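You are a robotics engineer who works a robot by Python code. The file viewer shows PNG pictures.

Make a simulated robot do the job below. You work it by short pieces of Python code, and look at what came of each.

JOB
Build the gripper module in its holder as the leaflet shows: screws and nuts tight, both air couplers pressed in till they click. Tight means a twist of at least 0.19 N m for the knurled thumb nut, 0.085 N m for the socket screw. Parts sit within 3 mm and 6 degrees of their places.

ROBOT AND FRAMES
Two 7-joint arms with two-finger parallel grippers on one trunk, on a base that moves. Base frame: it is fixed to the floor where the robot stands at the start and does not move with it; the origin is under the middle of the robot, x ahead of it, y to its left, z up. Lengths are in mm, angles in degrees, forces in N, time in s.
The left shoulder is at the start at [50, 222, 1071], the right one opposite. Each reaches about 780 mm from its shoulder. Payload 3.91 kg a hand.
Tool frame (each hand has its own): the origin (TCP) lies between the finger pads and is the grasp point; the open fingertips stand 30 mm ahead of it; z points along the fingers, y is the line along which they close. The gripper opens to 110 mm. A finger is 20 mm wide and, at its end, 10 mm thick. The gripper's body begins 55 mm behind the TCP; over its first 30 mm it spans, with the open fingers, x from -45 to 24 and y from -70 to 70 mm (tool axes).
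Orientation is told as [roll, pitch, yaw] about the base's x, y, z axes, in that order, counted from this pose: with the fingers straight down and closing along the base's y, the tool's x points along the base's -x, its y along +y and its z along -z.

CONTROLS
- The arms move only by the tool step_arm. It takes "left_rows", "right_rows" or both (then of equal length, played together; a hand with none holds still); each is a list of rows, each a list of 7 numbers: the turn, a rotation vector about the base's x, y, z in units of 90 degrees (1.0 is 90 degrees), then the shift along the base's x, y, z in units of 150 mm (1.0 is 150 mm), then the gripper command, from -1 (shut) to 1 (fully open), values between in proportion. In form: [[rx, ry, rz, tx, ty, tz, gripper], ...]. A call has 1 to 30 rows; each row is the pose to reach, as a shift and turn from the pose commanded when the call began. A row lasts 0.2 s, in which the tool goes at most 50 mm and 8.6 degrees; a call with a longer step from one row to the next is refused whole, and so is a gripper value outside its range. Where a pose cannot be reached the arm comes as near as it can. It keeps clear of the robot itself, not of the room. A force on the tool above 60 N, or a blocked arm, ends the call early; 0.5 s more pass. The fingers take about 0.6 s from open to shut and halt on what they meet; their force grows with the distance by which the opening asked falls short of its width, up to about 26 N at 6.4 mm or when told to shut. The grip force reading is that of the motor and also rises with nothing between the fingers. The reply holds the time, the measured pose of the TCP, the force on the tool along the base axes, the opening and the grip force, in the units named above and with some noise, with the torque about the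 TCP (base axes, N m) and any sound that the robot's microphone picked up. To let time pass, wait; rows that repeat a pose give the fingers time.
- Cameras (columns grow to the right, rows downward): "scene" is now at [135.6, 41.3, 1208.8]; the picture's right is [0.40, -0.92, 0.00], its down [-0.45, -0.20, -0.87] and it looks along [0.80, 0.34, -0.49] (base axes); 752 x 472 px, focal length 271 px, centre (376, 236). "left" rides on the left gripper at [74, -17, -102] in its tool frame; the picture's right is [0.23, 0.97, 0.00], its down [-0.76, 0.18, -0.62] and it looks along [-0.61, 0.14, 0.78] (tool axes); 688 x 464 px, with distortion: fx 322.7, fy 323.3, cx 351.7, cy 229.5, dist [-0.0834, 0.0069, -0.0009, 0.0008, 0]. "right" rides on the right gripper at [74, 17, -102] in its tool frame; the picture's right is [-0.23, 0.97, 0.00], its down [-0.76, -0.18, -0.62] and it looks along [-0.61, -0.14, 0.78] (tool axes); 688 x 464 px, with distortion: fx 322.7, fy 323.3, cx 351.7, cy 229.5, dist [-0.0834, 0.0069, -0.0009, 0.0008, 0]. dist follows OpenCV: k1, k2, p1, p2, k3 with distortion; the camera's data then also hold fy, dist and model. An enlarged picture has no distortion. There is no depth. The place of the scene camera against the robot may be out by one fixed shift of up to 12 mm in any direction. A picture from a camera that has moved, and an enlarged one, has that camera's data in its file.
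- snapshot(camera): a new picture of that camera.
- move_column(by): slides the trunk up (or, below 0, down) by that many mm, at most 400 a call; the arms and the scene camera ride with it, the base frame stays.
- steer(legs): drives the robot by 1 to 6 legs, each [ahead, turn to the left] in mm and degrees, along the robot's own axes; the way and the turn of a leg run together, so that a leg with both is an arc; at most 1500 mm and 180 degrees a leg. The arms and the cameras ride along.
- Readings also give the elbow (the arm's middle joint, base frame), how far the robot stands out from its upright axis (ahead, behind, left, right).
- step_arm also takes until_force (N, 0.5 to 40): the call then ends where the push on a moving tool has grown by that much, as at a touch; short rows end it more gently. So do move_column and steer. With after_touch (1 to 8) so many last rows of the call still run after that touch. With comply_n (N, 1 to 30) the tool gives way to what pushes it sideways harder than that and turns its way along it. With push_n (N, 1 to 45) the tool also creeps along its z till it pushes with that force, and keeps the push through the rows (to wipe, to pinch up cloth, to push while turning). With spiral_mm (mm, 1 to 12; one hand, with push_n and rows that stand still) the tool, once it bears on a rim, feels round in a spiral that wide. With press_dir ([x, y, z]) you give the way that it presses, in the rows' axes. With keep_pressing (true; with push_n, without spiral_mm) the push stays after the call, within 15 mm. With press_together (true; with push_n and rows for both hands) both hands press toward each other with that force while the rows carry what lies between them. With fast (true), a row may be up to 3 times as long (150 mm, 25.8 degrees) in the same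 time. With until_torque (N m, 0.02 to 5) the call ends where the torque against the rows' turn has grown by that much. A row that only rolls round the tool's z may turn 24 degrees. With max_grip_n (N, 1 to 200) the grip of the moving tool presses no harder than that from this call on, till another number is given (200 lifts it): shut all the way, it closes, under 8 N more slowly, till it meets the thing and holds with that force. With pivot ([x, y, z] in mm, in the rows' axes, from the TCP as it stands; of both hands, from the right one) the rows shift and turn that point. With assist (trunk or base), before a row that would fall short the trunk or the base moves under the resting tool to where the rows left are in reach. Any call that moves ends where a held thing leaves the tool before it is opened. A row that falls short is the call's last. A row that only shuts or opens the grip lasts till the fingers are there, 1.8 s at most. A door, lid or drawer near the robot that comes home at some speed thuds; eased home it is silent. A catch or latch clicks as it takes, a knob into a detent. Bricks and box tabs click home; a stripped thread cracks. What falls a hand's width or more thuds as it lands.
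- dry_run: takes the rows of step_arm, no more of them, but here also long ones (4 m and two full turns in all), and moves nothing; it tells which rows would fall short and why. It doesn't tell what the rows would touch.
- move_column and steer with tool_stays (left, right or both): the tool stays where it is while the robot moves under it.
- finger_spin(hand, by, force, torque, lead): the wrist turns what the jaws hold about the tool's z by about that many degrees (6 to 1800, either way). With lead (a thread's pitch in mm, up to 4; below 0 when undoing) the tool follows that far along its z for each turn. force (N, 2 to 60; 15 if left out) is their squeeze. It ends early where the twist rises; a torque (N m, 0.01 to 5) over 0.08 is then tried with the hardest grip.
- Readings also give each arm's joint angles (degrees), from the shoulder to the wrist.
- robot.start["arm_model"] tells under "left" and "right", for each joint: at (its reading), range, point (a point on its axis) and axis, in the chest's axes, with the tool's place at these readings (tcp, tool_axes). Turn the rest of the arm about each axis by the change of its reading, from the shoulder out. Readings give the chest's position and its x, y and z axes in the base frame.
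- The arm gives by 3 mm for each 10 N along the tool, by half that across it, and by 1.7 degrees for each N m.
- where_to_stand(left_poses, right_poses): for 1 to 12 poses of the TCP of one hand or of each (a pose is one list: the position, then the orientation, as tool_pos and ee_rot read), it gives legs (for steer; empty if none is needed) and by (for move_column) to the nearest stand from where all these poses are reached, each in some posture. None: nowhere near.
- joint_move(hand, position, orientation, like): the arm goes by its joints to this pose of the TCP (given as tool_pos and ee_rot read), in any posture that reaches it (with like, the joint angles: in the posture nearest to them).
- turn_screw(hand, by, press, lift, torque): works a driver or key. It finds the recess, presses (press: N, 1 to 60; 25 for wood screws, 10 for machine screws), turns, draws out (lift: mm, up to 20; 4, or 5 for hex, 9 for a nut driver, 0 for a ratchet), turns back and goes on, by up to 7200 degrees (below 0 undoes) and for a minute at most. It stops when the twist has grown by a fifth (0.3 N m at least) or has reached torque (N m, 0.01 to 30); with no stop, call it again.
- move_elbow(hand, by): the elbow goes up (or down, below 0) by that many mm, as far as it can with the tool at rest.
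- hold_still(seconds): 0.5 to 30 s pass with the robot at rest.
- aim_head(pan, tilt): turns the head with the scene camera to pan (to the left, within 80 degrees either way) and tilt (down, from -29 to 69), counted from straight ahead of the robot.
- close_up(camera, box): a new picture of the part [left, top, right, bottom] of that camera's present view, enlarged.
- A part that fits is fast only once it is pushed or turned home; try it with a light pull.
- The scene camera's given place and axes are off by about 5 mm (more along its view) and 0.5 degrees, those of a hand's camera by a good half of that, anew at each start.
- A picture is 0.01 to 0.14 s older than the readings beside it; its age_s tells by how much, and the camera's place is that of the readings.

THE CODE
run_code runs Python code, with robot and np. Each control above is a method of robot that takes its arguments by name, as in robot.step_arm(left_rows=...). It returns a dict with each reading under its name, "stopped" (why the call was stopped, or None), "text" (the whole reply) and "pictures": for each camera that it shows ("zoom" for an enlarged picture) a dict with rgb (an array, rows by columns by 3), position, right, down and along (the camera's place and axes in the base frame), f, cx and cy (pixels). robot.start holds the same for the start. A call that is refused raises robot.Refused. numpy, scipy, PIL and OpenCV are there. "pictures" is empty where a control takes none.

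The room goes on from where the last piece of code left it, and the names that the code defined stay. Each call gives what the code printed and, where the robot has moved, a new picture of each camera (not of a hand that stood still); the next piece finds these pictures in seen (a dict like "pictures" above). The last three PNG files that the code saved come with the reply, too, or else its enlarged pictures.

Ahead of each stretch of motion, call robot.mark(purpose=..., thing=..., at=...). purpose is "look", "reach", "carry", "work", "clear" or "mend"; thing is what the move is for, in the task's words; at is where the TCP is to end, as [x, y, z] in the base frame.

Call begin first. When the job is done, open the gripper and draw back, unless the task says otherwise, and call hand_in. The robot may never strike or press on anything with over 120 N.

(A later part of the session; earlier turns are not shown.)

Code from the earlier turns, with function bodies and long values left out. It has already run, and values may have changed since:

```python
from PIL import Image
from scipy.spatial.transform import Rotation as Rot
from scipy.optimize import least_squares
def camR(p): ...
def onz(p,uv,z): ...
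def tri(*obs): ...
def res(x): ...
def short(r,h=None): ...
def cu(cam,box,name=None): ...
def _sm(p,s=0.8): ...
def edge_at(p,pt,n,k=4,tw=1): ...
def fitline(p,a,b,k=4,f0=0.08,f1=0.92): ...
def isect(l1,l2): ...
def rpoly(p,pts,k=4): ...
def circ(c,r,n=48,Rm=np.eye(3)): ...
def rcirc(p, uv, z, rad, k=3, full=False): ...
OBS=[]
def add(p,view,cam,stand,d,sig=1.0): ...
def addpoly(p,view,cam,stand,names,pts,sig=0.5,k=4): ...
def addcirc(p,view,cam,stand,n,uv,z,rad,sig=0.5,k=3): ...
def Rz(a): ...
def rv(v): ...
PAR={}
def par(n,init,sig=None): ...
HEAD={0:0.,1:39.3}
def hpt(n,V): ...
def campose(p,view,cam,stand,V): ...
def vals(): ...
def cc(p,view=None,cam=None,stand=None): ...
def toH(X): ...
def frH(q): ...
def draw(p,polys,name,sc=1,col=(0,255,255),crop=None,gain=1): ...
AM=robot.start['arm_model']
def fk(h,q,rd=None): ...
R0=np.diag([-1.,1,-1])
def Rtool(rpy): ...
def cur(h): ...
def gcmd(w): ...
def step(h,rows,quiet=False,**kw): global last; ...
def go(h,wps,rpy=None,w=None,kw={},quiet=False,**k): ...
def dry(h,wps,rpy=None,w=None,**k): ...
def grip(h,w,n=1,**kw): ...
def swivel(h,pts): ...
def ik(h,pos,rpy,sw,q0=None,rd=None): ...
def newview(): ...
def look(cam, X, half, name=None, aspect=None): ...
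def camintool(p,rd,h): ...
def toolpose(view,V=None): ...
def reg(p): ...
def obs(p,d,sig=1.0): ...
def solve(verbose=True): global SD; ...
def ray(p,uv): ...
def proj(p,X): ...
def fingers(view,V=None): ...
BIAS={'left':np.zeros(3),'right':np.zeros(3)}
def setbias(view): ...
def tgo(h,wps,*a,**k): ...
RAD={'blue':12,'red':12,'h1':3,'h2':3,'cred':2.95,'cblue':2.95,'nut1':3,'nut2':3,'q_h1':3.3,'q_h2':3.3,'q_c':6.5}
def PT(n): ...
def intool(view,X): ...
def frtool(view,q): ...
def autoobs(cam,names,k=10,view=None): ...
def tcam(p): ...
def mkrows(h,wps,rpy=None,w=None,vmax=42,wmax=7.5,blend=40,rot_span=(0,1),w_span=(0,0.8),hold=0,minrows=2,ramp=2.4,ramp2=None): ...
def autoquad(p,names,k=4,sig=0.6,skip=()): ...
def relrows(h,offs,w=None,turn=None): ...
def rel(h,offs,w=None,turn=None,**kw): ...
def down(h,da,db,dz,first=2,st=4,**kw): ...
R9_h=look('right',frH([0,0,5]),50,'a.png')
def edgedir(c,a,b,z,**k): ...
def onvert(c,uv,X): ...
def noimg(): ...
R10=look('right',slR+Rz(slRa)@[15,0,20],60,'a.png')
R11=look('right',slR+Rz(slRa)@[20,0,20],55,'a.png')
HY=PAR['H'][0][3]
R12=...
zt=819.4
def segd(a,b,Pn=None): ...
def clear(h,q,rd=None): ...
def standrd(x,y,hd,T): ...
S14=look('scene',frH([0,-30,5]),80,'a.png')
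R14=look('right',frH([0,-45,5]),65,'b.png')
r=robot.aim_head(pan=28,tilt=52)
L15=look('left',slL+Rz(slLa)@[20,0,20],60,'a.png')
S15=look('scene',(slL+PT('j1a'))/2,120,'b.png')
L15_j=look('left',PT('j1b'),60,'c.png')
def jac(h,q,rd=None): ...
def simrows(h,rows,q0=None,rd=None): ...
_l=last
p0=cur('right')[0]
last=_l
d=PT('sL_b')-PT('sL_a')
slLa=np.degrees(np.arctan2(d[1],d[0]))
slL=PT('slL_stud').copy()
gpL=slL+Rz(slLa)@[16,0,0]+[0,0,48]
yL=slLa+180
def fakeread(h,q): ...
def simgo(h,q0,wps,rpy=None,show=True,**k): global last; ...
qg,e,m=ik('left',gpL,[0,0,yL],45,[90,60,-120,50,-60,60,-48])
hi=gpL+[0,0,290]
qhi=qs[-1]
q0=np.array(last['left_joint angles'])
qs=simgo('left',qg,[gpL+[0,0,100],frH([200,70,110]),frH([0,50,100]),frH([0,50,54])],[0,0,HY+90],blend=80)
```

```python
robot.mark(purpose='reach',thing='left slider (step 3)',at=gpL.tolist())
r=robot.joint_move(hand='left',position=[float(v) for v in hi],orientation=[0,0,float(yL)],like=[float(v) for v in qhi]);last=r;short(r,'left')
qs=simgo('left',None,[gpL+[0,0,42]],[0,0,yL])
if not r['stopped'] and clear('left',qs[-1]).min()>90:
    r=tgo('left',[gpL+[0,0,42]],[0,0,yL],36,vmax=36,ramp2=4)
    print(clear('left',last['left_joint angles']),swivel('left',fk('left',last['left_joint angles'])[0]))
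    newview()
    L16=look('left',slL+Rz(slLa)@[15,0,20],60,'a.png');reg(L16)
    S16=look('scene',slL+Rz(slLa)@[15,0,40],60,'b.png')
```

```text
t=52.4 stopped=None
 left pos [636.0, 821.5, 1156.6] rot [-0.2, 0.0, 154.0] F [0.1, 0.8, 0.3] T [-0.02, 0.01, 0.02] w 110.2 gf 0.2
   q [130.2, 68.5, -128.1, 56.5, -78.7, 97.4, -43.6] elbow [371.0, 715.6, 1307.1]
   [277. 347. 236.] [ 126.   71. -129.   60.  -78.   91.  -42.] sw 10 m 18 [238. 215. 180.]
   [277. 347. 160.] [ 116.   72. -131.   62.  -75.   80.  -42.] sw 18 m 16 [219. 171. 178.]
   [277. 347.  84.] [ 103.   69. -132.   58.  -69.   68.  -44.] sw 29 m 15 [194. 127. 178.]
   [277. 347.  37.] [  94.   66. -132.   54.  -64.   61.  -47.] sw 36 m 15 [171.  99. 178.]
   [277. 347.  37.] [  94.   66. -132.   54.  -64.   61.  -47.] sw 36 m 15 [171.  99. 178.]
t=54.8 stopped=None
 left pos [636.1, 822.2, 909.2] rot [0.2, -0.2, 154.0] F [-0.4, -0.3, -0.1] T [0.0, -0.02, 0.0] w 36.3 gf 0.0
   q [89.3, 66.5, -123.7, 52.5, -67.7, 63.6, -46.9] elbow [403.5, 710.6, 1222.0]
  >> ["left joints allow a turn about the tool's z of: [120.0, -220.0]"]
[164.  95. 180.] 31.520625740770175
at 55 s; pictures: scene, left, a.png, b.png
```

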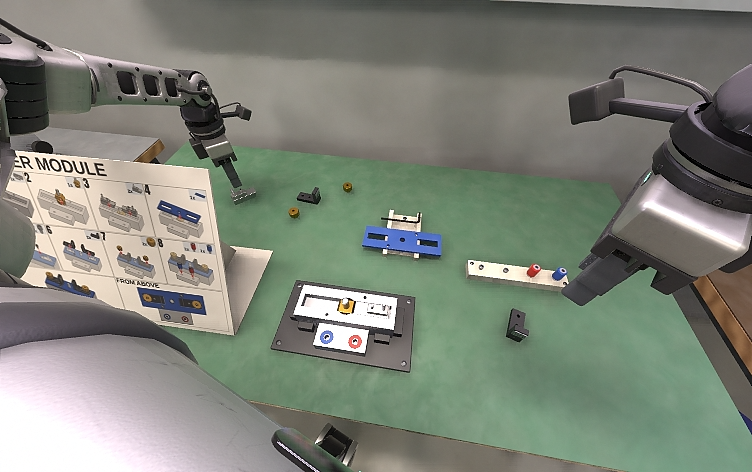

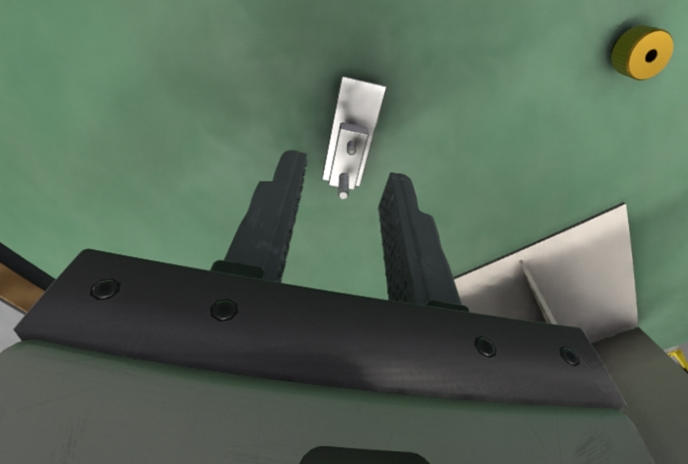

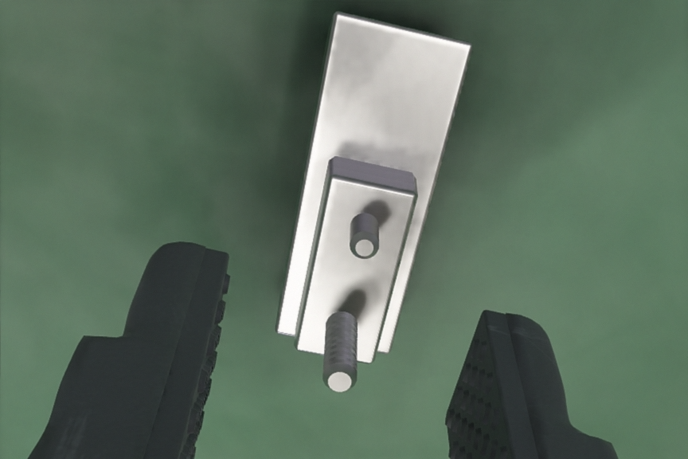

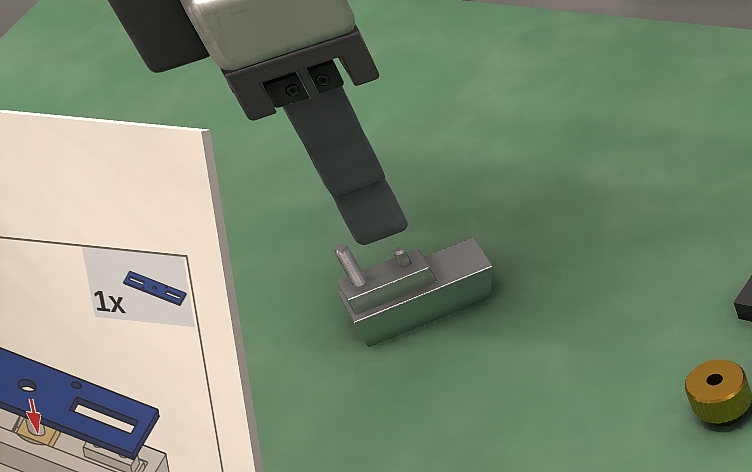

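```python
autoobs('left',['nut1'],k=12);autoobs('scene',['blue','red','nut1','nut2'])
obs(L16,{'slL_stud':(339.5,382),'slL_pin':(364.5,248),'sL_a':(389,353),'sL_b':(472,44),'sL_c':(335,12),('L16',1,-1):(230,253),('L16',1,1):(483,310),('L16',-1,1):(444,423)},1.3)
obs(S16,{'slL_stud':(340,248),'slL_pin':(399,250),'sL_a':(352,322),'sL_b':(493,266),'sL_c':(474,237)},1.2)
solve(['X_slL','X_sL','ct_l','X_nut'])
B=cc(L16);a1=edgedir(B,(275,332),(335,12),835);a2=edgedir(B,(389,353),(472,44),835);print(a1,a2)
slLa=(a1+a2)/2;slL=PT('slL_stud').copy();slL[2]-=44.2;print(slL)
Sf=cc(dict(seen['scene'],cam='scene'));pts=fk('left',last['left_joint angles'])[0]
def raydist(c,uv,a,b):
    o,d=ray(c,uv);n=np.cross(d,b-a);return abs((o-a)@n)/np.linalg.norm(n)
print('forearm radius',[round(raydist(Sf,uv,pts[3],pts[5])) for uv in [(60,113),(90,109),(130,104),(180,106),(130,56),(30,132)]])
setbias('L16')
gpL=slL+Rz(slLa)@[16,0,0]+[0,0,48]
qs=simgo('left',None,[gpL],[0,0,slLa+180])
Image.fromarray(cu('scene',[0,20,270,200])['rgb']).save('a.png')
```

```text
nut1 d [-0.8   0.51] r 3.31 ok
blue d [-0.41 -0.67] r 11.95 ok
red d [-0.34 -0.64] r 11.94 ok
nut1 d [-0.49 -0.58] r 3.24 ok
nut2 d [-0.57 -0.72] r 3.24 ok
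rms 0.5165330055135219
  out L16 ('L16', -1, 1) [ 1.79 -6.59]
X_nut1 [653.96 661.21 839.88] +- [0.35 0.34 0.6 ]
X_nut2 [799.58 596.9  839.96] +- [0.61 0.43 0.77]
ct_left [ 72.72 -14.28 -98.82   0.25   0.28  -0.31] +- [0.24 0.19 0.48 0.07 0.06 0.05]
X_slL_stud [619.81 827.13 863.99] +- [0.43 0.47 0.71]
X_slL_pin [637.99 818.56 852.44] +- [0.42 0.47 0.72]
X_sL_a [606.27 820.75 835.45] +- [0.43 0.49 0.75]
X_sL_b [661.54 795.21 835.28] +- [0.41 0.44 0.76]
X_sL_c [671.25 816.25 835.46] +- [0.42 0.47 0.77]
R11 true-reading [ 0.29  0.03 -0.18]
R12 true-reading [-0.55 -0.1  -0.16]
R14 true-reading [-0.2  -1.04 -0.91]
L15 true-reading [-0.5  -0.16 -0.29]
R15 true-reading [0.21 1.2  0.18]
L16 true-reading [ 0.33  0.14 -0.05]
-24.905515707511327 -24.698063961974032
[619.81 827.13 819.79]
forearm radius [32, 28, 24, 28, 39, 49]
bias left [ 0.33  0.14 -0.05]
   [276. 346.   4.] [  83.   64. -123.   49.  -64.   60.  -48.] sw 36 m 24 [148.  76. 178.]
   [276. 345.  -6.] [  81.   63. -123.   48.  -63.   58.  -48.] sw 37 m 24 [142.  70. 178.]
at 55 s; pictures: a.png
```

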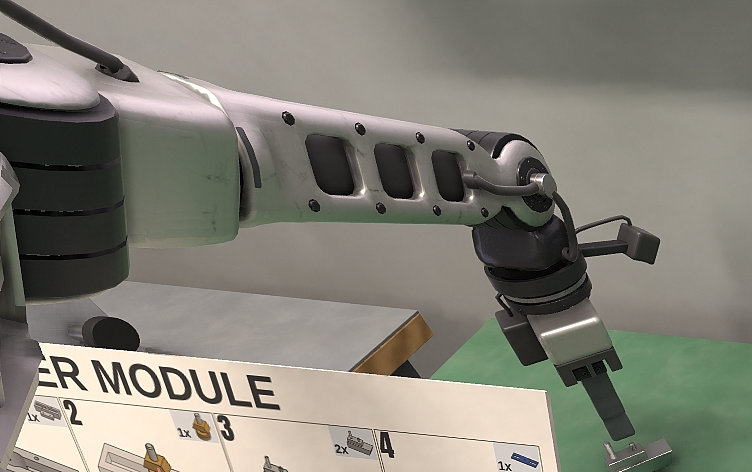

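```python
OBS[:]=[o for o in OBS if o[4]!=('L16',-1,1)]
r=tgo('left',[gpL+[0,0,22],gpL],[0,0,slLa+180],vmax=14,blend=10,rot_span=(0,0.5))
r=grip('left',0,2)
newview()
L17=look('left',slL+Rz(slLa)@[20,0,20],55,'c.png');reg(L17)
assert 14.5<r['left_gripper_width']<16.6
HY=PAR['H'][0][3]
wp=[gpL+[0,0,80],frH([200,60,90]),frH([0,50,90]),frH([0,50,54])]
qs=simgo('left',None,wp,[0,0,HY+90],blend=70,rot_span=(0.1,0.9))
dry('left',wp,[0,0,HY+90],blend=70,rot_span=(0.1,0.9))
assert min(clear('left',q).min() for q in qs)>66
robot.mark(purpose='carry',thing='left slider into the slot',at=frH([0,50,32]).tolist())
BIAS['left']=np.zeros(3)
r=tgo('left',wp,[0,0,HY+90],blend=70,rot_span=(0.1,0.9),vmax=34,ramp=6,ramp2=4)
newview()
if not r['stopped']:
    autoobs('left',['blue','red','h1','h2'],k=14)
    autoobs('scene',['blue','red','h2'])
    L18=look('left',frH([0,45,20]),65,'a.png');reg(L18)
    S18=look('scene',frH([0,45,15]),70,'b.png')
```

```text
t=56.1 stopped=None
 left pos [634.4, 819.6, 868.2] rot [0.0, 0.3, 155.4] F [0.6, 0.0, -0.2] T [0.05, 0.04, 0.0] w 36.3 gf 0.0
   q [81.4, 63.8, -122.3, 48.7, -63.7, 58.1, -47.9] elbow [411.7, 706.0, 1202.2]
  >> ["left joints allow a turn about the tool's z of: [120.0, -220.0]"]
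t=56.8 stopped=None
 left pos [634.5, 819.7, 868.3] rot [0.0, 0.3, 155.4] F [0.6, 1.2, 0.1] T [0.02, -0.02, 0.03] w 15.4 gf 26.0
   q [81.4, 63.8, -122.3, 48.6, -63.6, 58.1, -47.9] elbow [411.7, 708.0, 1201.9]
  >> ["left joints allow a turn about the tool's z of: [120.0, -220.0]"]
   [275. 345.  47.] [  92.   69. -123.   57.  -70.   64.  -43.] sw 29 m 24 [173. 100. 175.]
   [257. 275.  78.] [ 101.   73. -124.   76.  -81.   68.  -33.] sw 21 m 23 [195. 116. 156.]
   [236. 194.  83.] [ 103.   69. -124.   89.  -85.   68.  -25.] sw 19 m 23 [195. 117. 136.]
   [213. 114.  87.] [ 103.   62. -123.   98.  -87.   68.  -18.] sw 19 m 24 [192. 124. 153.]
   [153.  61.  90.] [ 104.   60. -124.  112.  -91.   67.   -9.] sw 19 m 23 [194. 133. 166.]
   [70. 55. 90.] [ 105.   64. -126.  130. -100.   69.   -1.] sw 17 m 14 [196. 140. 159.]
   [ 1. 51. 71.] [ 101.   63. -129.  142. -112.   68.   11.] sw 17 m 2 [183. 146. 158.]
   [ 1. 51. 54.] [  98.   61. -131.  140. -115.   66.   12.] sw 18 m 4 [175. 136. 156.]
15 rows; every row is in reach
t=61.4 stopped=None
 left pos [481.0, 448.0, 928.2] rot [0.3, 0.0, 110.7] F [-0.3, -0.9, -2.4] T [0.01, 0.0, 0.0] w 15.4 gf 26.0
   q [91.1, 63.9, -123.5, 140.3, -115.7, 69.4, 10.0] elbow [414.1, 705.2, 1228.4]
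  >> ["left joints allow a turn about the tool's z of: [190.0, -160.0]"]
blue d [-0.03  0.89] r 12.06 ok
red d [0.13 0.45] r 12.06 ok
h1 d [0.21 1.15] r 3.14 ok
h2 not in view
blue d [-0.25 -0.33] r 11.95 ok
red d [-0.15 -0.3 ] r 11.93 ok
h2 d [-0.24 -0.26] r 3.07 ok
at 61 s; pictures: scene, left, c.png, a.png, b.png
```

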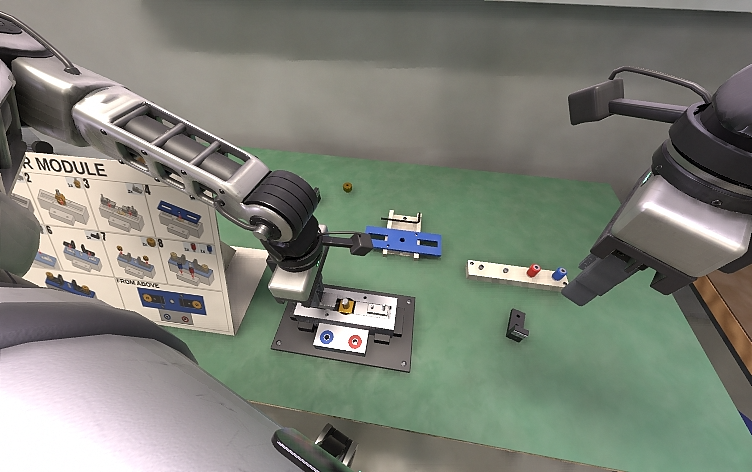

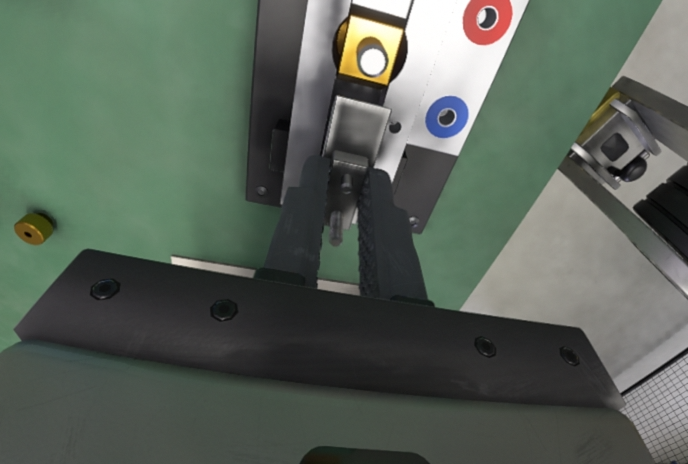

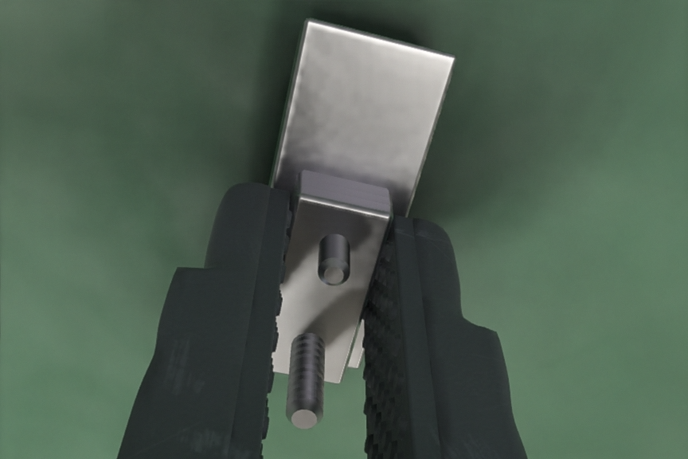

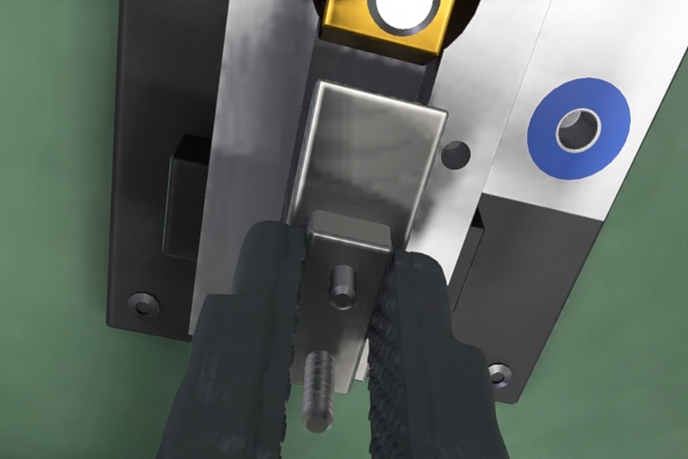

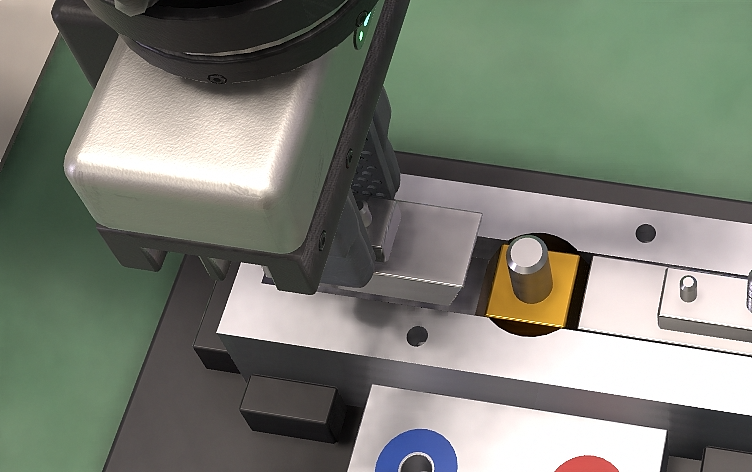

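```python
obs(L18,{'p_fl':(605,220),'c_bl':(188,334)},1.5)
solve(['H','ct_l','m_l','v_L18','st2'])
A=cc(S18);B=cc(L18)
for n,s,r_ in [('front',(463,289),(450,111)),('back',(482,212),(317,79))]:
    X,e=tri((A,s),(B,r_));print(n,toH(X),e,intool('L18',X))
for p,L_ in [(L17,[((304,419),4.3),((334,277),15.8),((455,57),33),((306,17),33)]),(L18,[((317,424),4.3),((342,301),15.8),((450,111),33),((317,79),33)])]:
    T=tcam(p)
    for uv,z in L_:
        q=onz(T,uv,z);print(q,toH(frtool('L18',q)))
t,Rt=toolpose('L18');print(toH(t),Rot.from_matrix(Rt@R0).as_euler('xyz',degrees=True),toH(frtool('L18',[0,0,48.4])))
```

```text
rms 0.4745029431085091
H [499.32 399.27 873.49  20.67] +- [0.19 0.19 0.49 0.04]
m_left [ 2.17 -1.34  3.39  0.24  0.21 -0.34] +- [0.48 0.55 0.56 0.06 0.05 0.05]
ct_left [ 72.68 -14.19 -98.9    0.25   0.24  -0.3 ] +- [0.22 0.19 0.47 0.06 0.05 0.05]
st2 [-0.14  0.12 -0.03] +- [0.48 0.48 0.04]
v_L18 [-0.16  0.02 -1.24 -0.01  0.05  0.03] +- [0.49 0.5  0.48 0.05 0.05 0.05]
R14 true-reading [-0.15 -0.99 -0.88]
L15 true-reading [-0.59 -0.07 -0.49]
R15 true-reading [0.27 1.15 0.16]
L16 true-reading [ 0.45 -0.11 -0.06]
L17 true-reading [-0.13  0.65 -0.  ]
L18 true-reading [-0.64 -0.88  0.03]
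front [-13.05  15.95  19.98] [0.13, 0.13] [35.51 12.04 34.81]
back [10.79 16.14 20.27] [0.04, 0.04] [ 35.29 -11.8   34.43]
[-15.32  -0.01   4.3 ] [-0.83 66.78 50.43]
[ 4.23  0.15 15.8 ] [-1.05 47.22 38.94]
[35.57 11.26 33.  ] [-12.26  15.89  21.79]
[ 35.93 -11.62  33.  ] [10.62 15.51 21.7 ]
[-15.17  -0.01   4.3 ] [-0.83 66.63 50.43]
[ 4.41 -0.02 15.8 ] [-0.88 47.04 38.94]
[35.88 11.68 33.  ] [-12.68  15.58  21.79]
[ 35.66 -11.83  33.  ] [10.83 15.78 21.7 ]
[-0.84 51.46 54.74] [  0.22   0.01 110.62] [-1.03 51.45  6.34]
at 61 s; pictures: none, as the robot has not moved
```

```python
setbias('L18')
r=down('left',0.95,0.2,24,first=1.5,until_force=6)
print(toH(cur('left')[0]+BIAS['left']))
newview()
L19=look('left',frH([0,45,5]),65,'a.png')
S19=look('scene',frH([0,0,5]),100,'b.png')
S19_p=look('scene',PT('q_c')+[15,5,0],110,'c.png')
```

```text
bias left [-0.64 -0.88  0.03]
t=63.5 stopped=stopped in row 7 (left hand): the force on the tool changed by as much as was asked; the commanded pose now lies on the row's line, as far along as the tool got
 left pos [482.2, 447.5, 906.7] rot [0.3, 0.0, 110.7] F [0.1, -0.1, -2.2] T [-0.01, 0.0, 0.01] w 15.4 gf 25.7
   q [87.5, 62.5, -124.4, 137.7, -119.3, 67.2, 10.6] elbow [418.0, 702.7, 1216.8]
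  >> ["left joints allow a turn about the tool's z of: [190.0, -170.0]", "stopped in row 7 (left hand): the force on the tool changed by as much as was asked; the commanded pose now lies on the row's line, as far along as the tool got"]
[ 0.11 50.57 33.24]
at 64 s; pictures: scene, left, a.png, b.png, c.png
```

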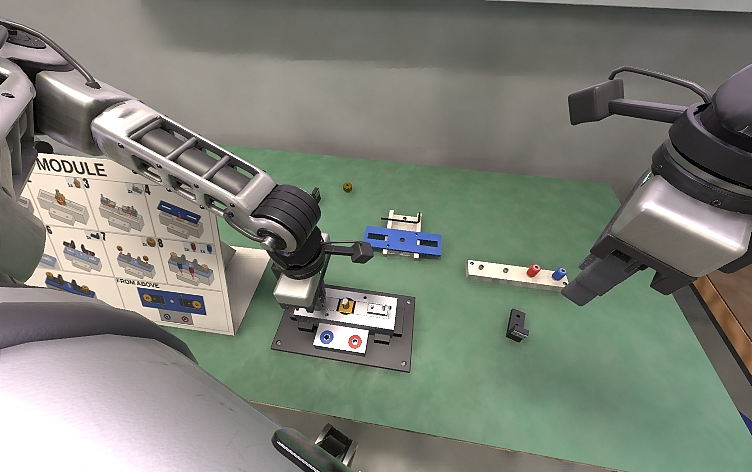

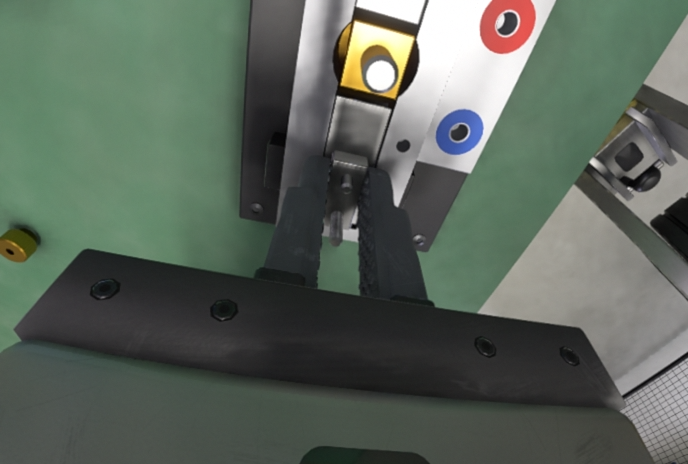

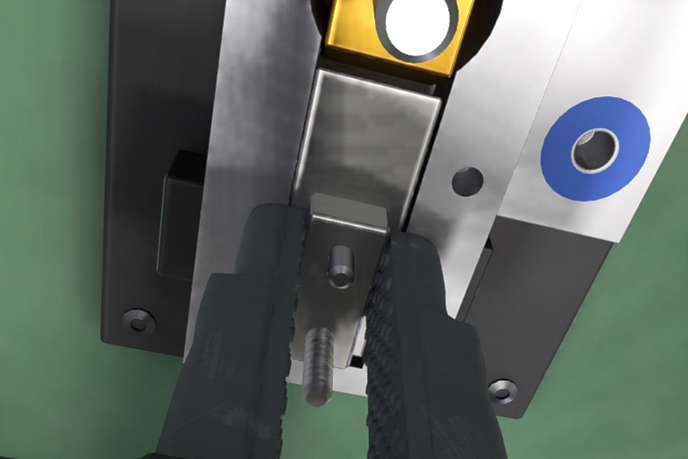

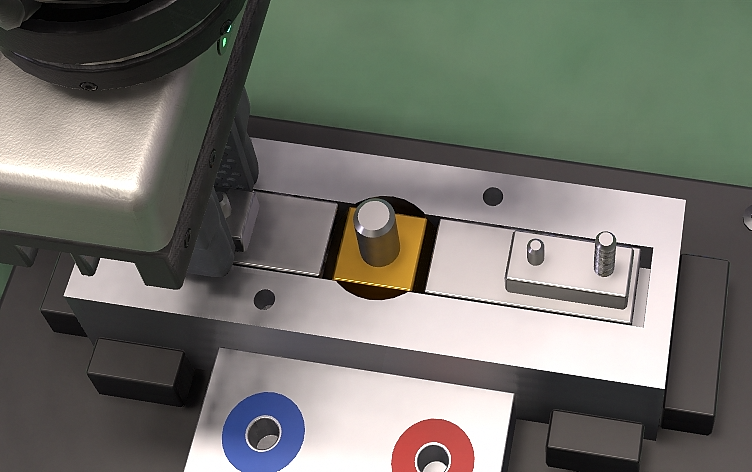

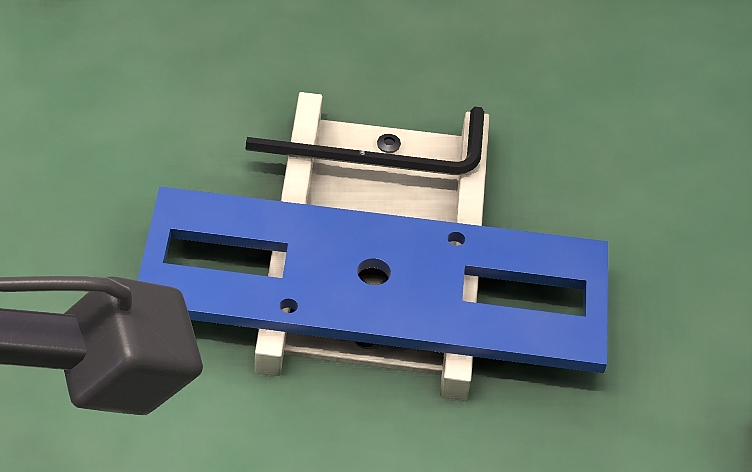

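```python
autoobs('scene',['blue','red','h1','h2'])
obs(S19_p,{'q_c':(374,271.5),'q_h1':(288.5,305.5),'q_h2':(456,239),'q_fr':(607,365),'q_br':(609,241),'q_bl':(160,186)},0.8)
solve(['X_q'])
d=PT('q_bl')-PT('q_br');pa_=np.degrees(np.arctan2(d[1],d[0]));print(pa_,edgedir(cc(S19_p),(609,241),(160,186),839.6))
pc=PT('q_c').copy();gq=pc+[0,0,25];print(gq)
robot.mark(purpose='clear',thing='left slider, seated',at=frH([0,50,70]).tolist())
r=grip('left',32,quiet=True)
robot.mark(purpose='reach',thing='blue cover plate (step 4)',at=gq.tolist())
BIAS['left']=np.zeros(3)
wp=[frH([0,51,85]),frH([*toH(gq)[:2],75]),gq+[0,0,24]]
r=tgo('left',wp,[0,0,pa_],72,blend=24,w_span=(0.15,0.8),vmax=36)
newview()
L20=look('left',pc,110,'a.png');reg(L20)
S20=look('scene',pc+[0,0,10],110,'b.png')
S20_h=look('scene',frH([0,0,5]),100,'c.png')
```

```text
blue d [-0.19 -0.34] r 11.94 ok
red d [-0.11 -0.34] r 11.94 ok
h1 d [-0.25 -0.35] r 3.08 ok
h2 d [-0.16 -0.3 ] r 3.07 ok
rms 0.4736206457603983
X_q_fl [649.09 458.85 839.17] +- [0.93 0.79 0.97]
X_q_fr [711.12 294.16 839.34] +- [0.4  0.27 0.59]
X_q_br [765.12 314.4  839.66] +- [0.42 0.29 0.58]
X_q_bl [703.17 479.38 839.45] +- [0.73 0.59 0.81]
X_q_c [707.09 386.71 839.51] +- [0.35 0.26 0.56]
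X_q_h1 [676.83 407.4  839.55] +- [0.33 0.25 0.55]
X_q_h2 [737.13 365.99 839.6 ] +- [0.38 0.27 0.57]
R14 true-reading [-0.14 -0.99 -0.88]
L15 true-reading [-0.6  -0.07 -0.49]
R15 true-reading [0.28 1.15 0.17]
L16 true-reading [ 0.44 -0.11 -0.06]
L17 true-reading [-0.14  0.65 -0.  ]
L18 true-reading [-0.64 -0.88  0.03]
110.58307068191495 110.66206211992242
[707.09 386.71 864.51]
  >> ["left joints allow a turn about the tool's z of: [190.0, -170.0]"]
t=66.8 stopped=None
 left pos [705.0, 385.2, 885.7] rot [-0.1, -0.1, 110.6] F [0.4, 0.6, -1.3] T [0.0, 0.0, 0.0] w 72.3 gf 0.0
   q [83.3, 29.9, -111.6, 83.5, -93.6, 64.7, -15.5] elbow [538.2, 581.1, 1201.2]
  >> ["left joints allow a turn about the tool's z of: [150.0, -190.0]"]
at 67 s; pictures: scene, left, a.png, b.png, c.png
```

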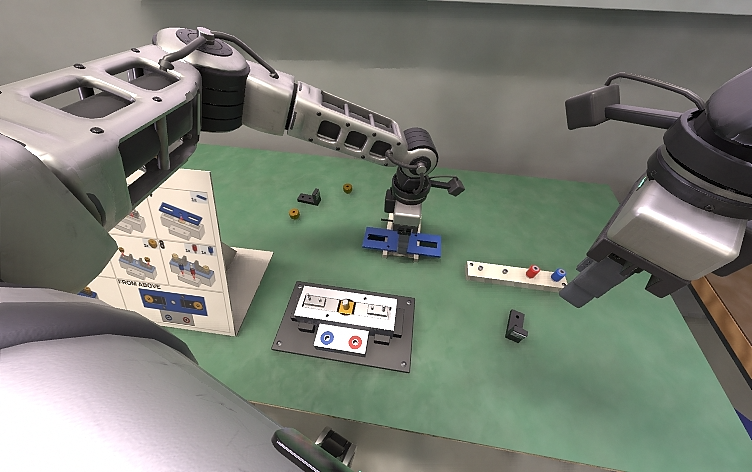

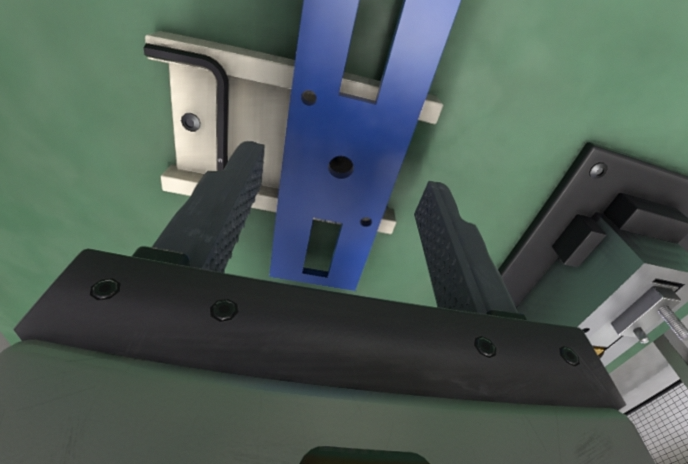

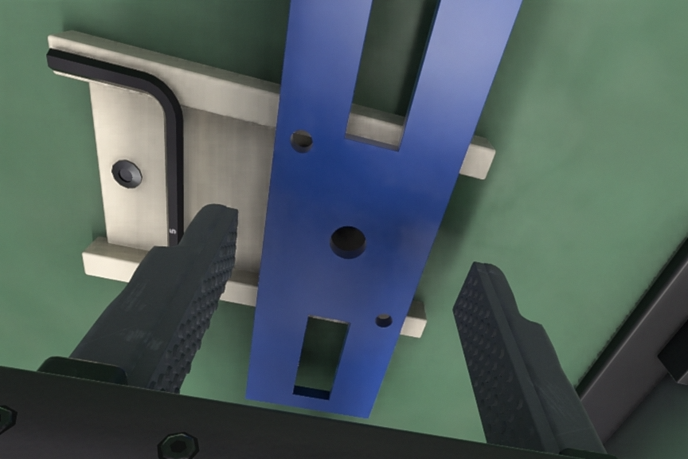

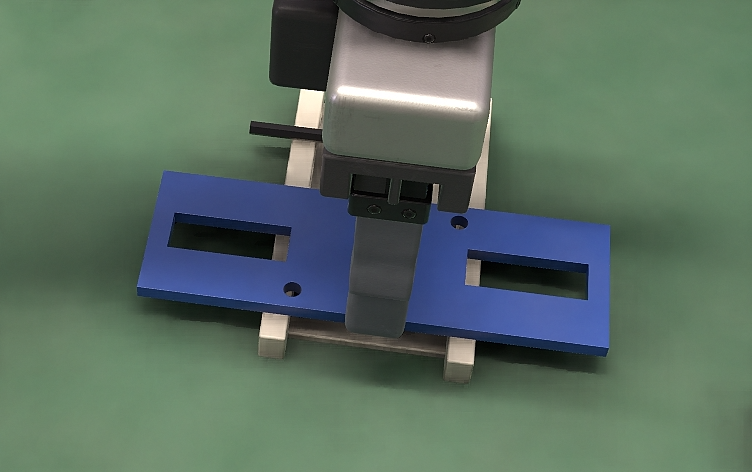

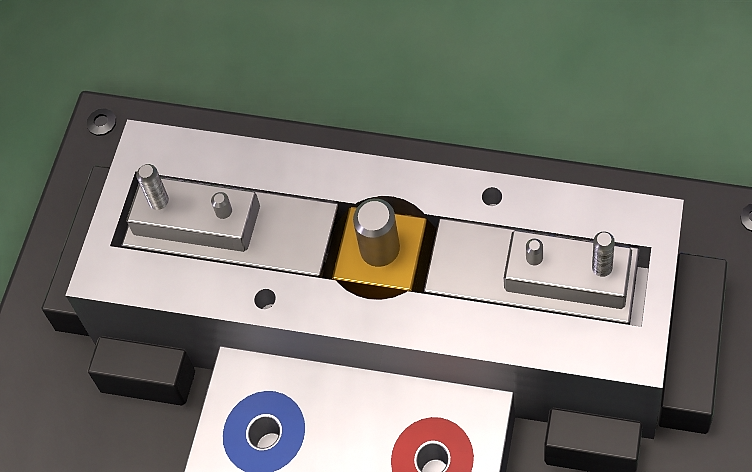

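```python
print(last['chest position'],last['chest axes'],last['right_tool_pos'])
autoobs('scene',['blue','red','h1','h2'])
obs(L20,{'q_c':(348,242.5),'q_h1':(383.5,321),'q_h2':(301.5,140.5),'q_fl':(369,417),'q_bl':(247,399),('L20',1,1):(474,262),('L20',1,-1):(238,209)},1.0)
obs(S20,{'q_fl':(136,287),'q_fr':(609,348),'q_br':(611,225),'q_bl':(164,171),'q_h1':(292,289.5),'q_h2':(459,222.5)},0.8)
solve(['X_q','v_L20'])
A=cc(S20_h);H0=PAR['H'][0][2]
print('studL',toH(onz(A,(147,170),H0+28.3)),'studR',toH(onz(A,(603,238),H0+28.3)),'rod',toH(onz(A,(373,214),H0+22)))
B=cc(S20)
for uv in [(174,213),(291,227),(288,262),(167,247),(468,249),(588,264),(586,300),(465,284)]: print((onz(B,uv,PT('q_c')[2])-PT('q_c'))@Rz(pa_-90))
setbias('L20');gq=PT('q_c')+[0,0,25];print(toolpose('L20')[0],gq)
```

```text
[232.0, 217.6, 1240.2] [[0.9996, 0.0282, 0.0], [-0.0282, 0.9996, 0.0], [0.0, 0.0, 1.0]] [562.4, 142.2, 1122.5]
blue d [-0.16 -0.31] r 11.95 ok
red d [-0.11 -0.31] r 11.94 ok
h1 d [-0.2  -0.33] r 3.08 ok
h2 d [-0.13 -0.25] r 3.05 ok
rms 0.4766160009438762
X_q_fl [648.72 458.79 839.41] +- [0.38 0.36 0.61]
X_q_fr [710.96 294.21 839.46] +- [0.38 0.26 0.58]
X_q_br [764.99 314.43 839.77] +- [0.4  0.27 0.58]
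X_q_bl [702.26 478.8  840.22] +- [0.42 0.38 0.62]
X_q_c [706.87 386.76 839.69] +- [0.31 0.25 0.54]
X_q_h1 [676.61 407.45 839.73] +- [0.29 0.24 0.53]
X_q_h2 [736.99 366.06 839.7 ] +- [0.32 0.25 0.55]
v_L20 [ 0.12 -0.21 -0.49 -0.02 -0.01  0.06] +- [0.48 0.47 0.5  0.05 0.05 0.06]
L15 true-reading [-0.68 -0.05 -0.5 ]
R15 true-reading [0.26 1.16 0.15]
L16 true-reading [ 0.33 -0.09 -0.04]
L17 true-reading [-0.15  0.65 -0.04]
L18 true-reading [-0.74 -0.84  0.11]
L20 true-reading [ 0.64 -0.51 -0.05]
studL [ 0.64 66.92 28.3 ] studR [  0.56 -66.39  28.3 ] rod [ 0.25  0.44 22.  ]
[ 7.99 80.15  0.  ]
[ 8.37 34.22  0.  ]
[-8.61 33.18  0.  ]
[-8.86 79.93  0.  ]
[  8.53 -34.2    0.  ]
[  8.6  -79.83   0.  ]
[ -8.51 -79.37   0.  ]
[ -8.28 -34.11   0.  ]
bias left [ 0.64 -0.51 -0.05]
[705.64 384.69 885.65] [706.87 386.76 864.69]
at 67 s; pictures: 362_zoom.png, 364_zoom.png, 366_zoom.png
```

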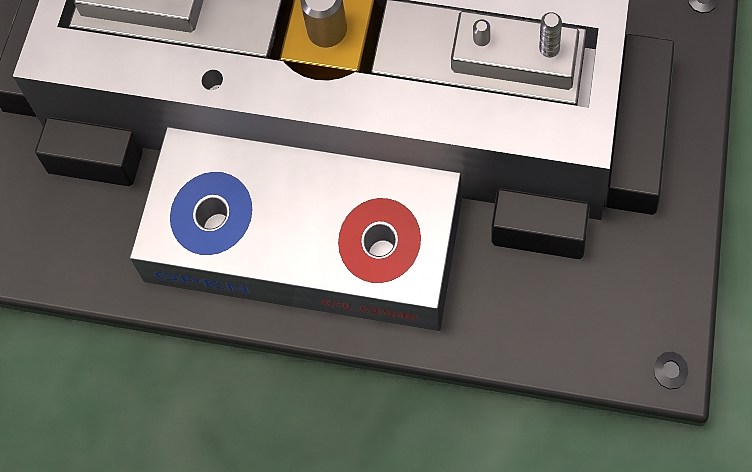

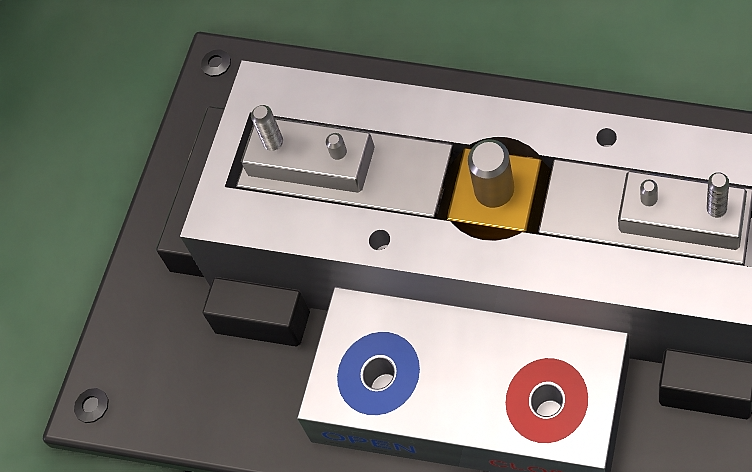

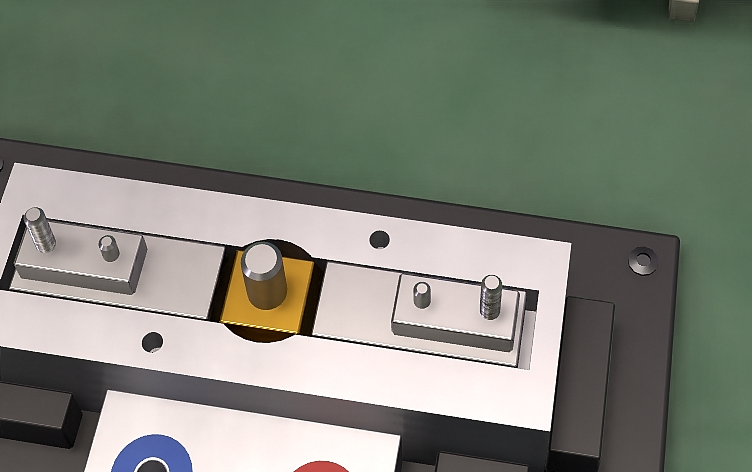

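```python
r=tgo('left',[gq+[0,0,11],gq],[0,0,110.65],vmax=10,blend=6)
assert abs(cur('left')[0][2]+BIAS['left'][2]-gq[2])<1.3
r=grip('left',0,2)
newview()
L21=look('left',pc+[0,-10,0],85,'a.png');reg(L21)
S21=look('scene',pc+[0,0,0],100,'b.png')
```

```text
t=68.1 stopped=None
 left pos [707.1, 386.2, 866.8] rot [-0.1, -0.1, 110.6] F [-0.5, 0.5, -0.1] T [0.01, 0.0, 0.0] w 72.3 gf 0.0
   q [81.0, 28.9, -112.0, 80.9, -94.4, 62.9, -16.4] elbow [537.8, 575.3, 1193.1]
  >> ["left joints allow a turn about the tool's z of: [150.0, -190.0]"]
Traceback (most recent call last):
  File "code50", line 3, in <module>
    assert abs(cur('left')[0][2]+BIAS['left'][2]-gq[2])<1.3
           ^^^^^^^^^^^^^^^^^^^^^^^^^^^^^^^^^^^^^^^^^^^^^^^^
AssertionError
at 68 s; pictures: scene, left
```

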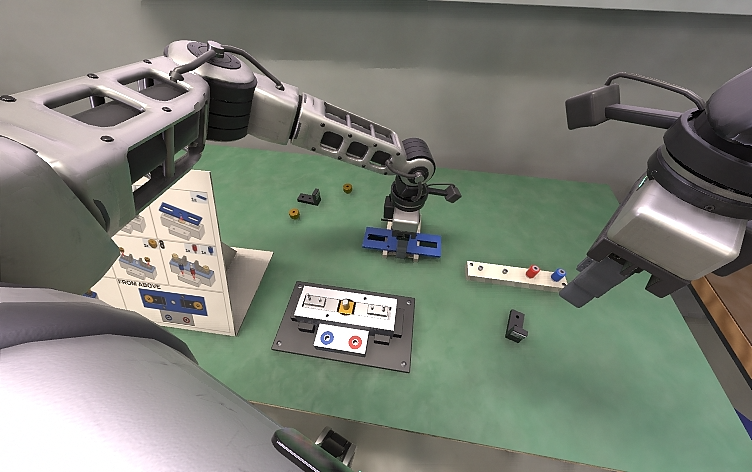

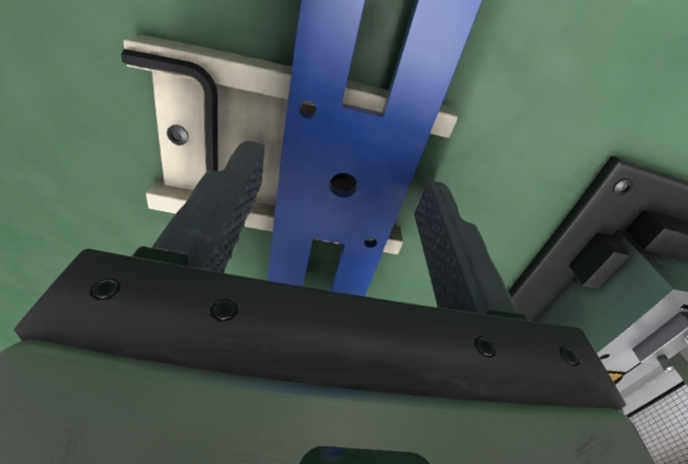

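```python
newview()
L21=look('left',pc+[0,-5,0],62,'a.png');reg(L21)
for n,rad in [('q_c',6.5),('q_h1',3.3),('q_h2',3.3)]:
    c=cc(L21);print(n,proj(c,PT(n)))
print(last['chest position'])
```

```text
q_c [[331.58 255.1 ]]
q_h1 [[395.35 390.82]]
q_h2 [[247.13  74.15]]
[232.0, 217.6, 1240.2]
at 68 s; pictures: a.png
```

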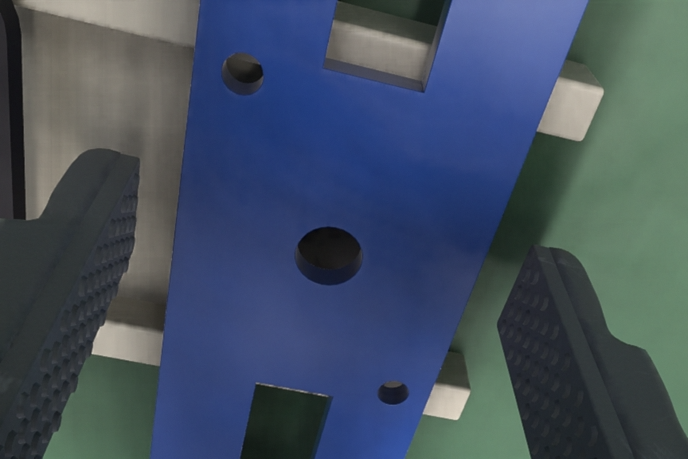

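```python
obs(L21,{'q_c':(328.7,255.7),'q_h1':(393.3,392.3),'q_h2':(242.7,73.5),('L21',1,1):(533,245),('L21',1,-1):(141,158)},0.7)
solve(['v_L21'])
print(toolpose('L21')[0],gq,intool('L21',PT('q_c')))
```

```text
rms 0.4846697545142879
v_L21 [-0.36  0.1  -0.73 -0.03  0.02  0.04] +- [0.42 0.42 0.49 0.05 0.05 0.05]
R15 true-reading [0.28 1.18 0.15]
L16 true-reading [ 0.33 -0.14 -0.03]
L17 true-reading [-0.17  0.64 -0.08]
L18 true-reading [-0.75 -0.9   0.14]
L20 true-reading [ 0.72 -0.52 -0.06]
L21 true-reading [-0.39 -0.17  0.4 ]
[706.71 386.03 867.2 ] [706.87 386.76 864.69] [-0.57 -0.46 27.62]
at 68 s; pictures: none, as the robot has not moved
```

```python
rows=relrows('left',[[0.4,0.6,-2.5]],w=66)+relrows('left',[[0.4,0.6,-2.5]],w=62)+relrows('left',[[0.4,0.6,-2.5]]*2,w=0)
r=step('left',rows)
newview()
L22=look('left',pc+[0,-5,0],62,'a.png');reg(L22)
S22=look('scene',pc+[0,0,0],100,'b.png')
```

```text
t=69.2 stopped=None
 left pos [706.0, 388.1, 864.2] rot [-0.1, -0.1, 110.6] F [0.0, 0.4, -0.4] T [0.03, 0.05, -0.03] w 57.4 gf 25.5
   q [80.7, 29.0, -112.0, 80.6, -94.5, 62.7, -16.7] elbow [535.2, 576.6, 1187.1]
  >> ["left joints allow a turn about the tool's z of: [150.0, -190.0]"]
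at 69 s; pictures: scene, left, a.png, b.png
```

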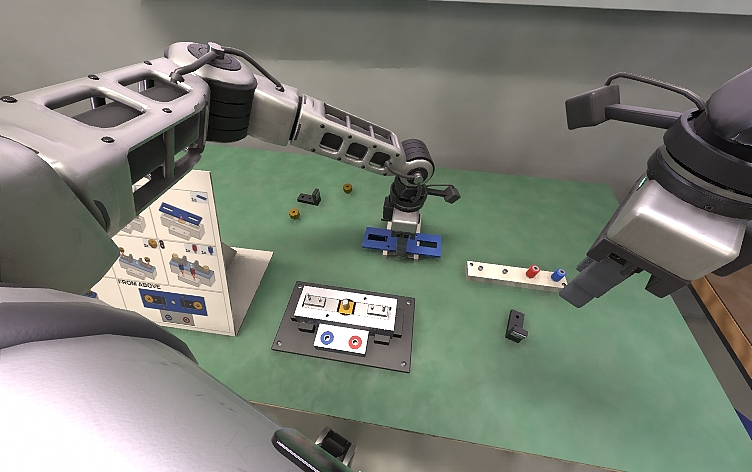

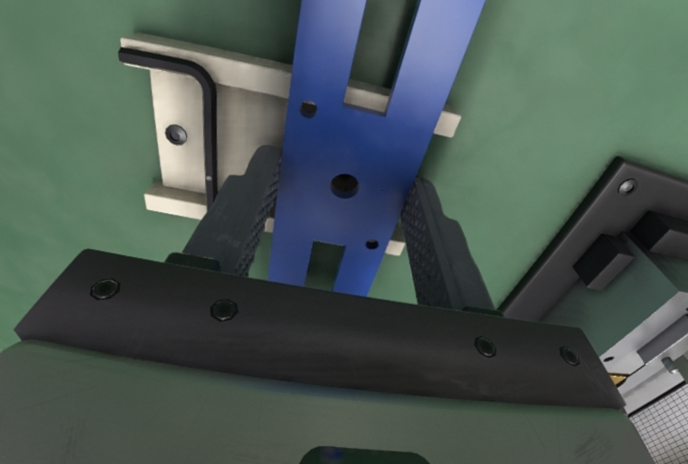

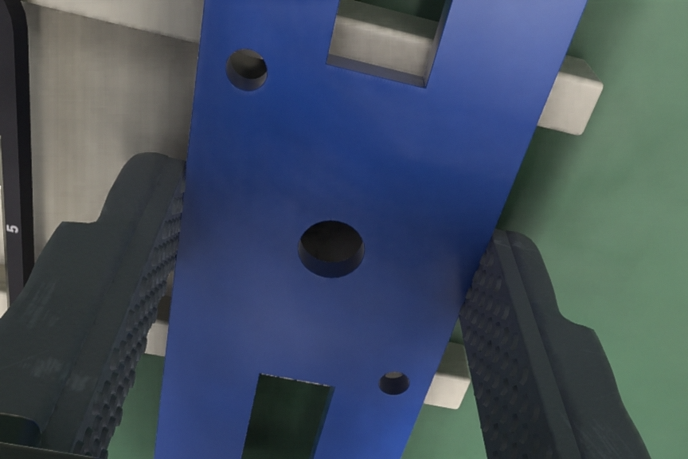

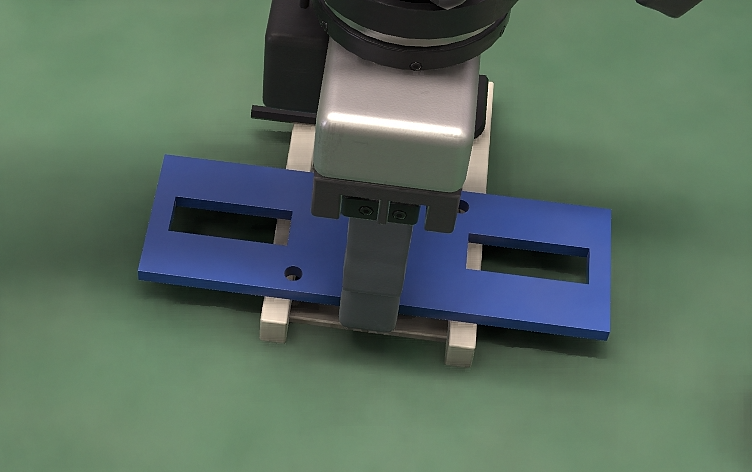

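```python
def platefit(p,pts,z0=25):
    T=tcam(p);M={'c':(0,0),'h1':(-30,21),'h2':(30,-21)}
    def f(x): return np.concatenate([proj(T,x[:3]+rv([x[3],x[4],x[5]])@np.array([*M[n],0]))[0]-uv for n,uv in pts.items()]+[[x[3]/0.3,x[4]/1.0]])
    o=least_squares(f,[0,0,z0,0,0,0]);print('plate in tool',o.x,o.fun.round(1));return o.x
px=platefit(L22,{'c':(331.5,249),'h1':(394.3,383),'h2':(246.7,69.5)})
robot.mark(purpose='carry',thing='blue cover plate onto the housing',at=frH([0,0,31]).tolist())
BIAS['left']=np.zeros(3)
wp=[frH([*toH(cur('left')[0])[:2],80]),frH([0,0,80]),frH([0,0,66])]
r=tgo('left',wp,[0,0,HY+90],blend=50,vmax=30,ramp=6,ramp2=4)
newview()
if not r['stopped']:
    autoobs('left',['blue','red'],k=14)
    autoobs('scene',['blue','red','cred','nut2'])
    L23=look('left',frH([0,-5,41]),62,'a.png');reg(L23)
    S23=look('scene',frH([0,0,25]),100,'b.png')
    L23_w=look('left',frH([0,-5,20]),130,'c.png')
```

```text
plate in tool [ 0.4   0.01 25.27 -0.01 -0.1  -0.21] [-0.1  0.2  0.1 -0.1  0.  -0.1 -0.  -0.1]
t=72.4 stopped=None
 left pos [501.0, 396.9, 939.1] rot [-0.1, -0.1, 110.6] F [-0.5, 0.8, -0.7] T [0.0, -0.03, -0.01] w 57.4 gf 25.9
   q [90.9, 50.6, -118.5, 136.8, -110.7, 71.1, 18.6] elbow [472.3, 664.7, 1230.2]
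  >> ["left joints allow a turn about the tool's z of: [200.0, -160.0]"]
blue d [0.59 1.67] r 12.00 REJECTED
red d [0.66 1.08] r 11.94 ok
blue d [-0.16 -0.3 ] r 11.95 ok
red d [-0.09 -0.28] r 11.93 ok
cred d [-0.27 -0.2 ] r 3.11 ok
nut2 d [1.02 0.74] r 1.87 REJECTED
at 72 s; pictures: scene, left, a.png, b.png, c.png
```

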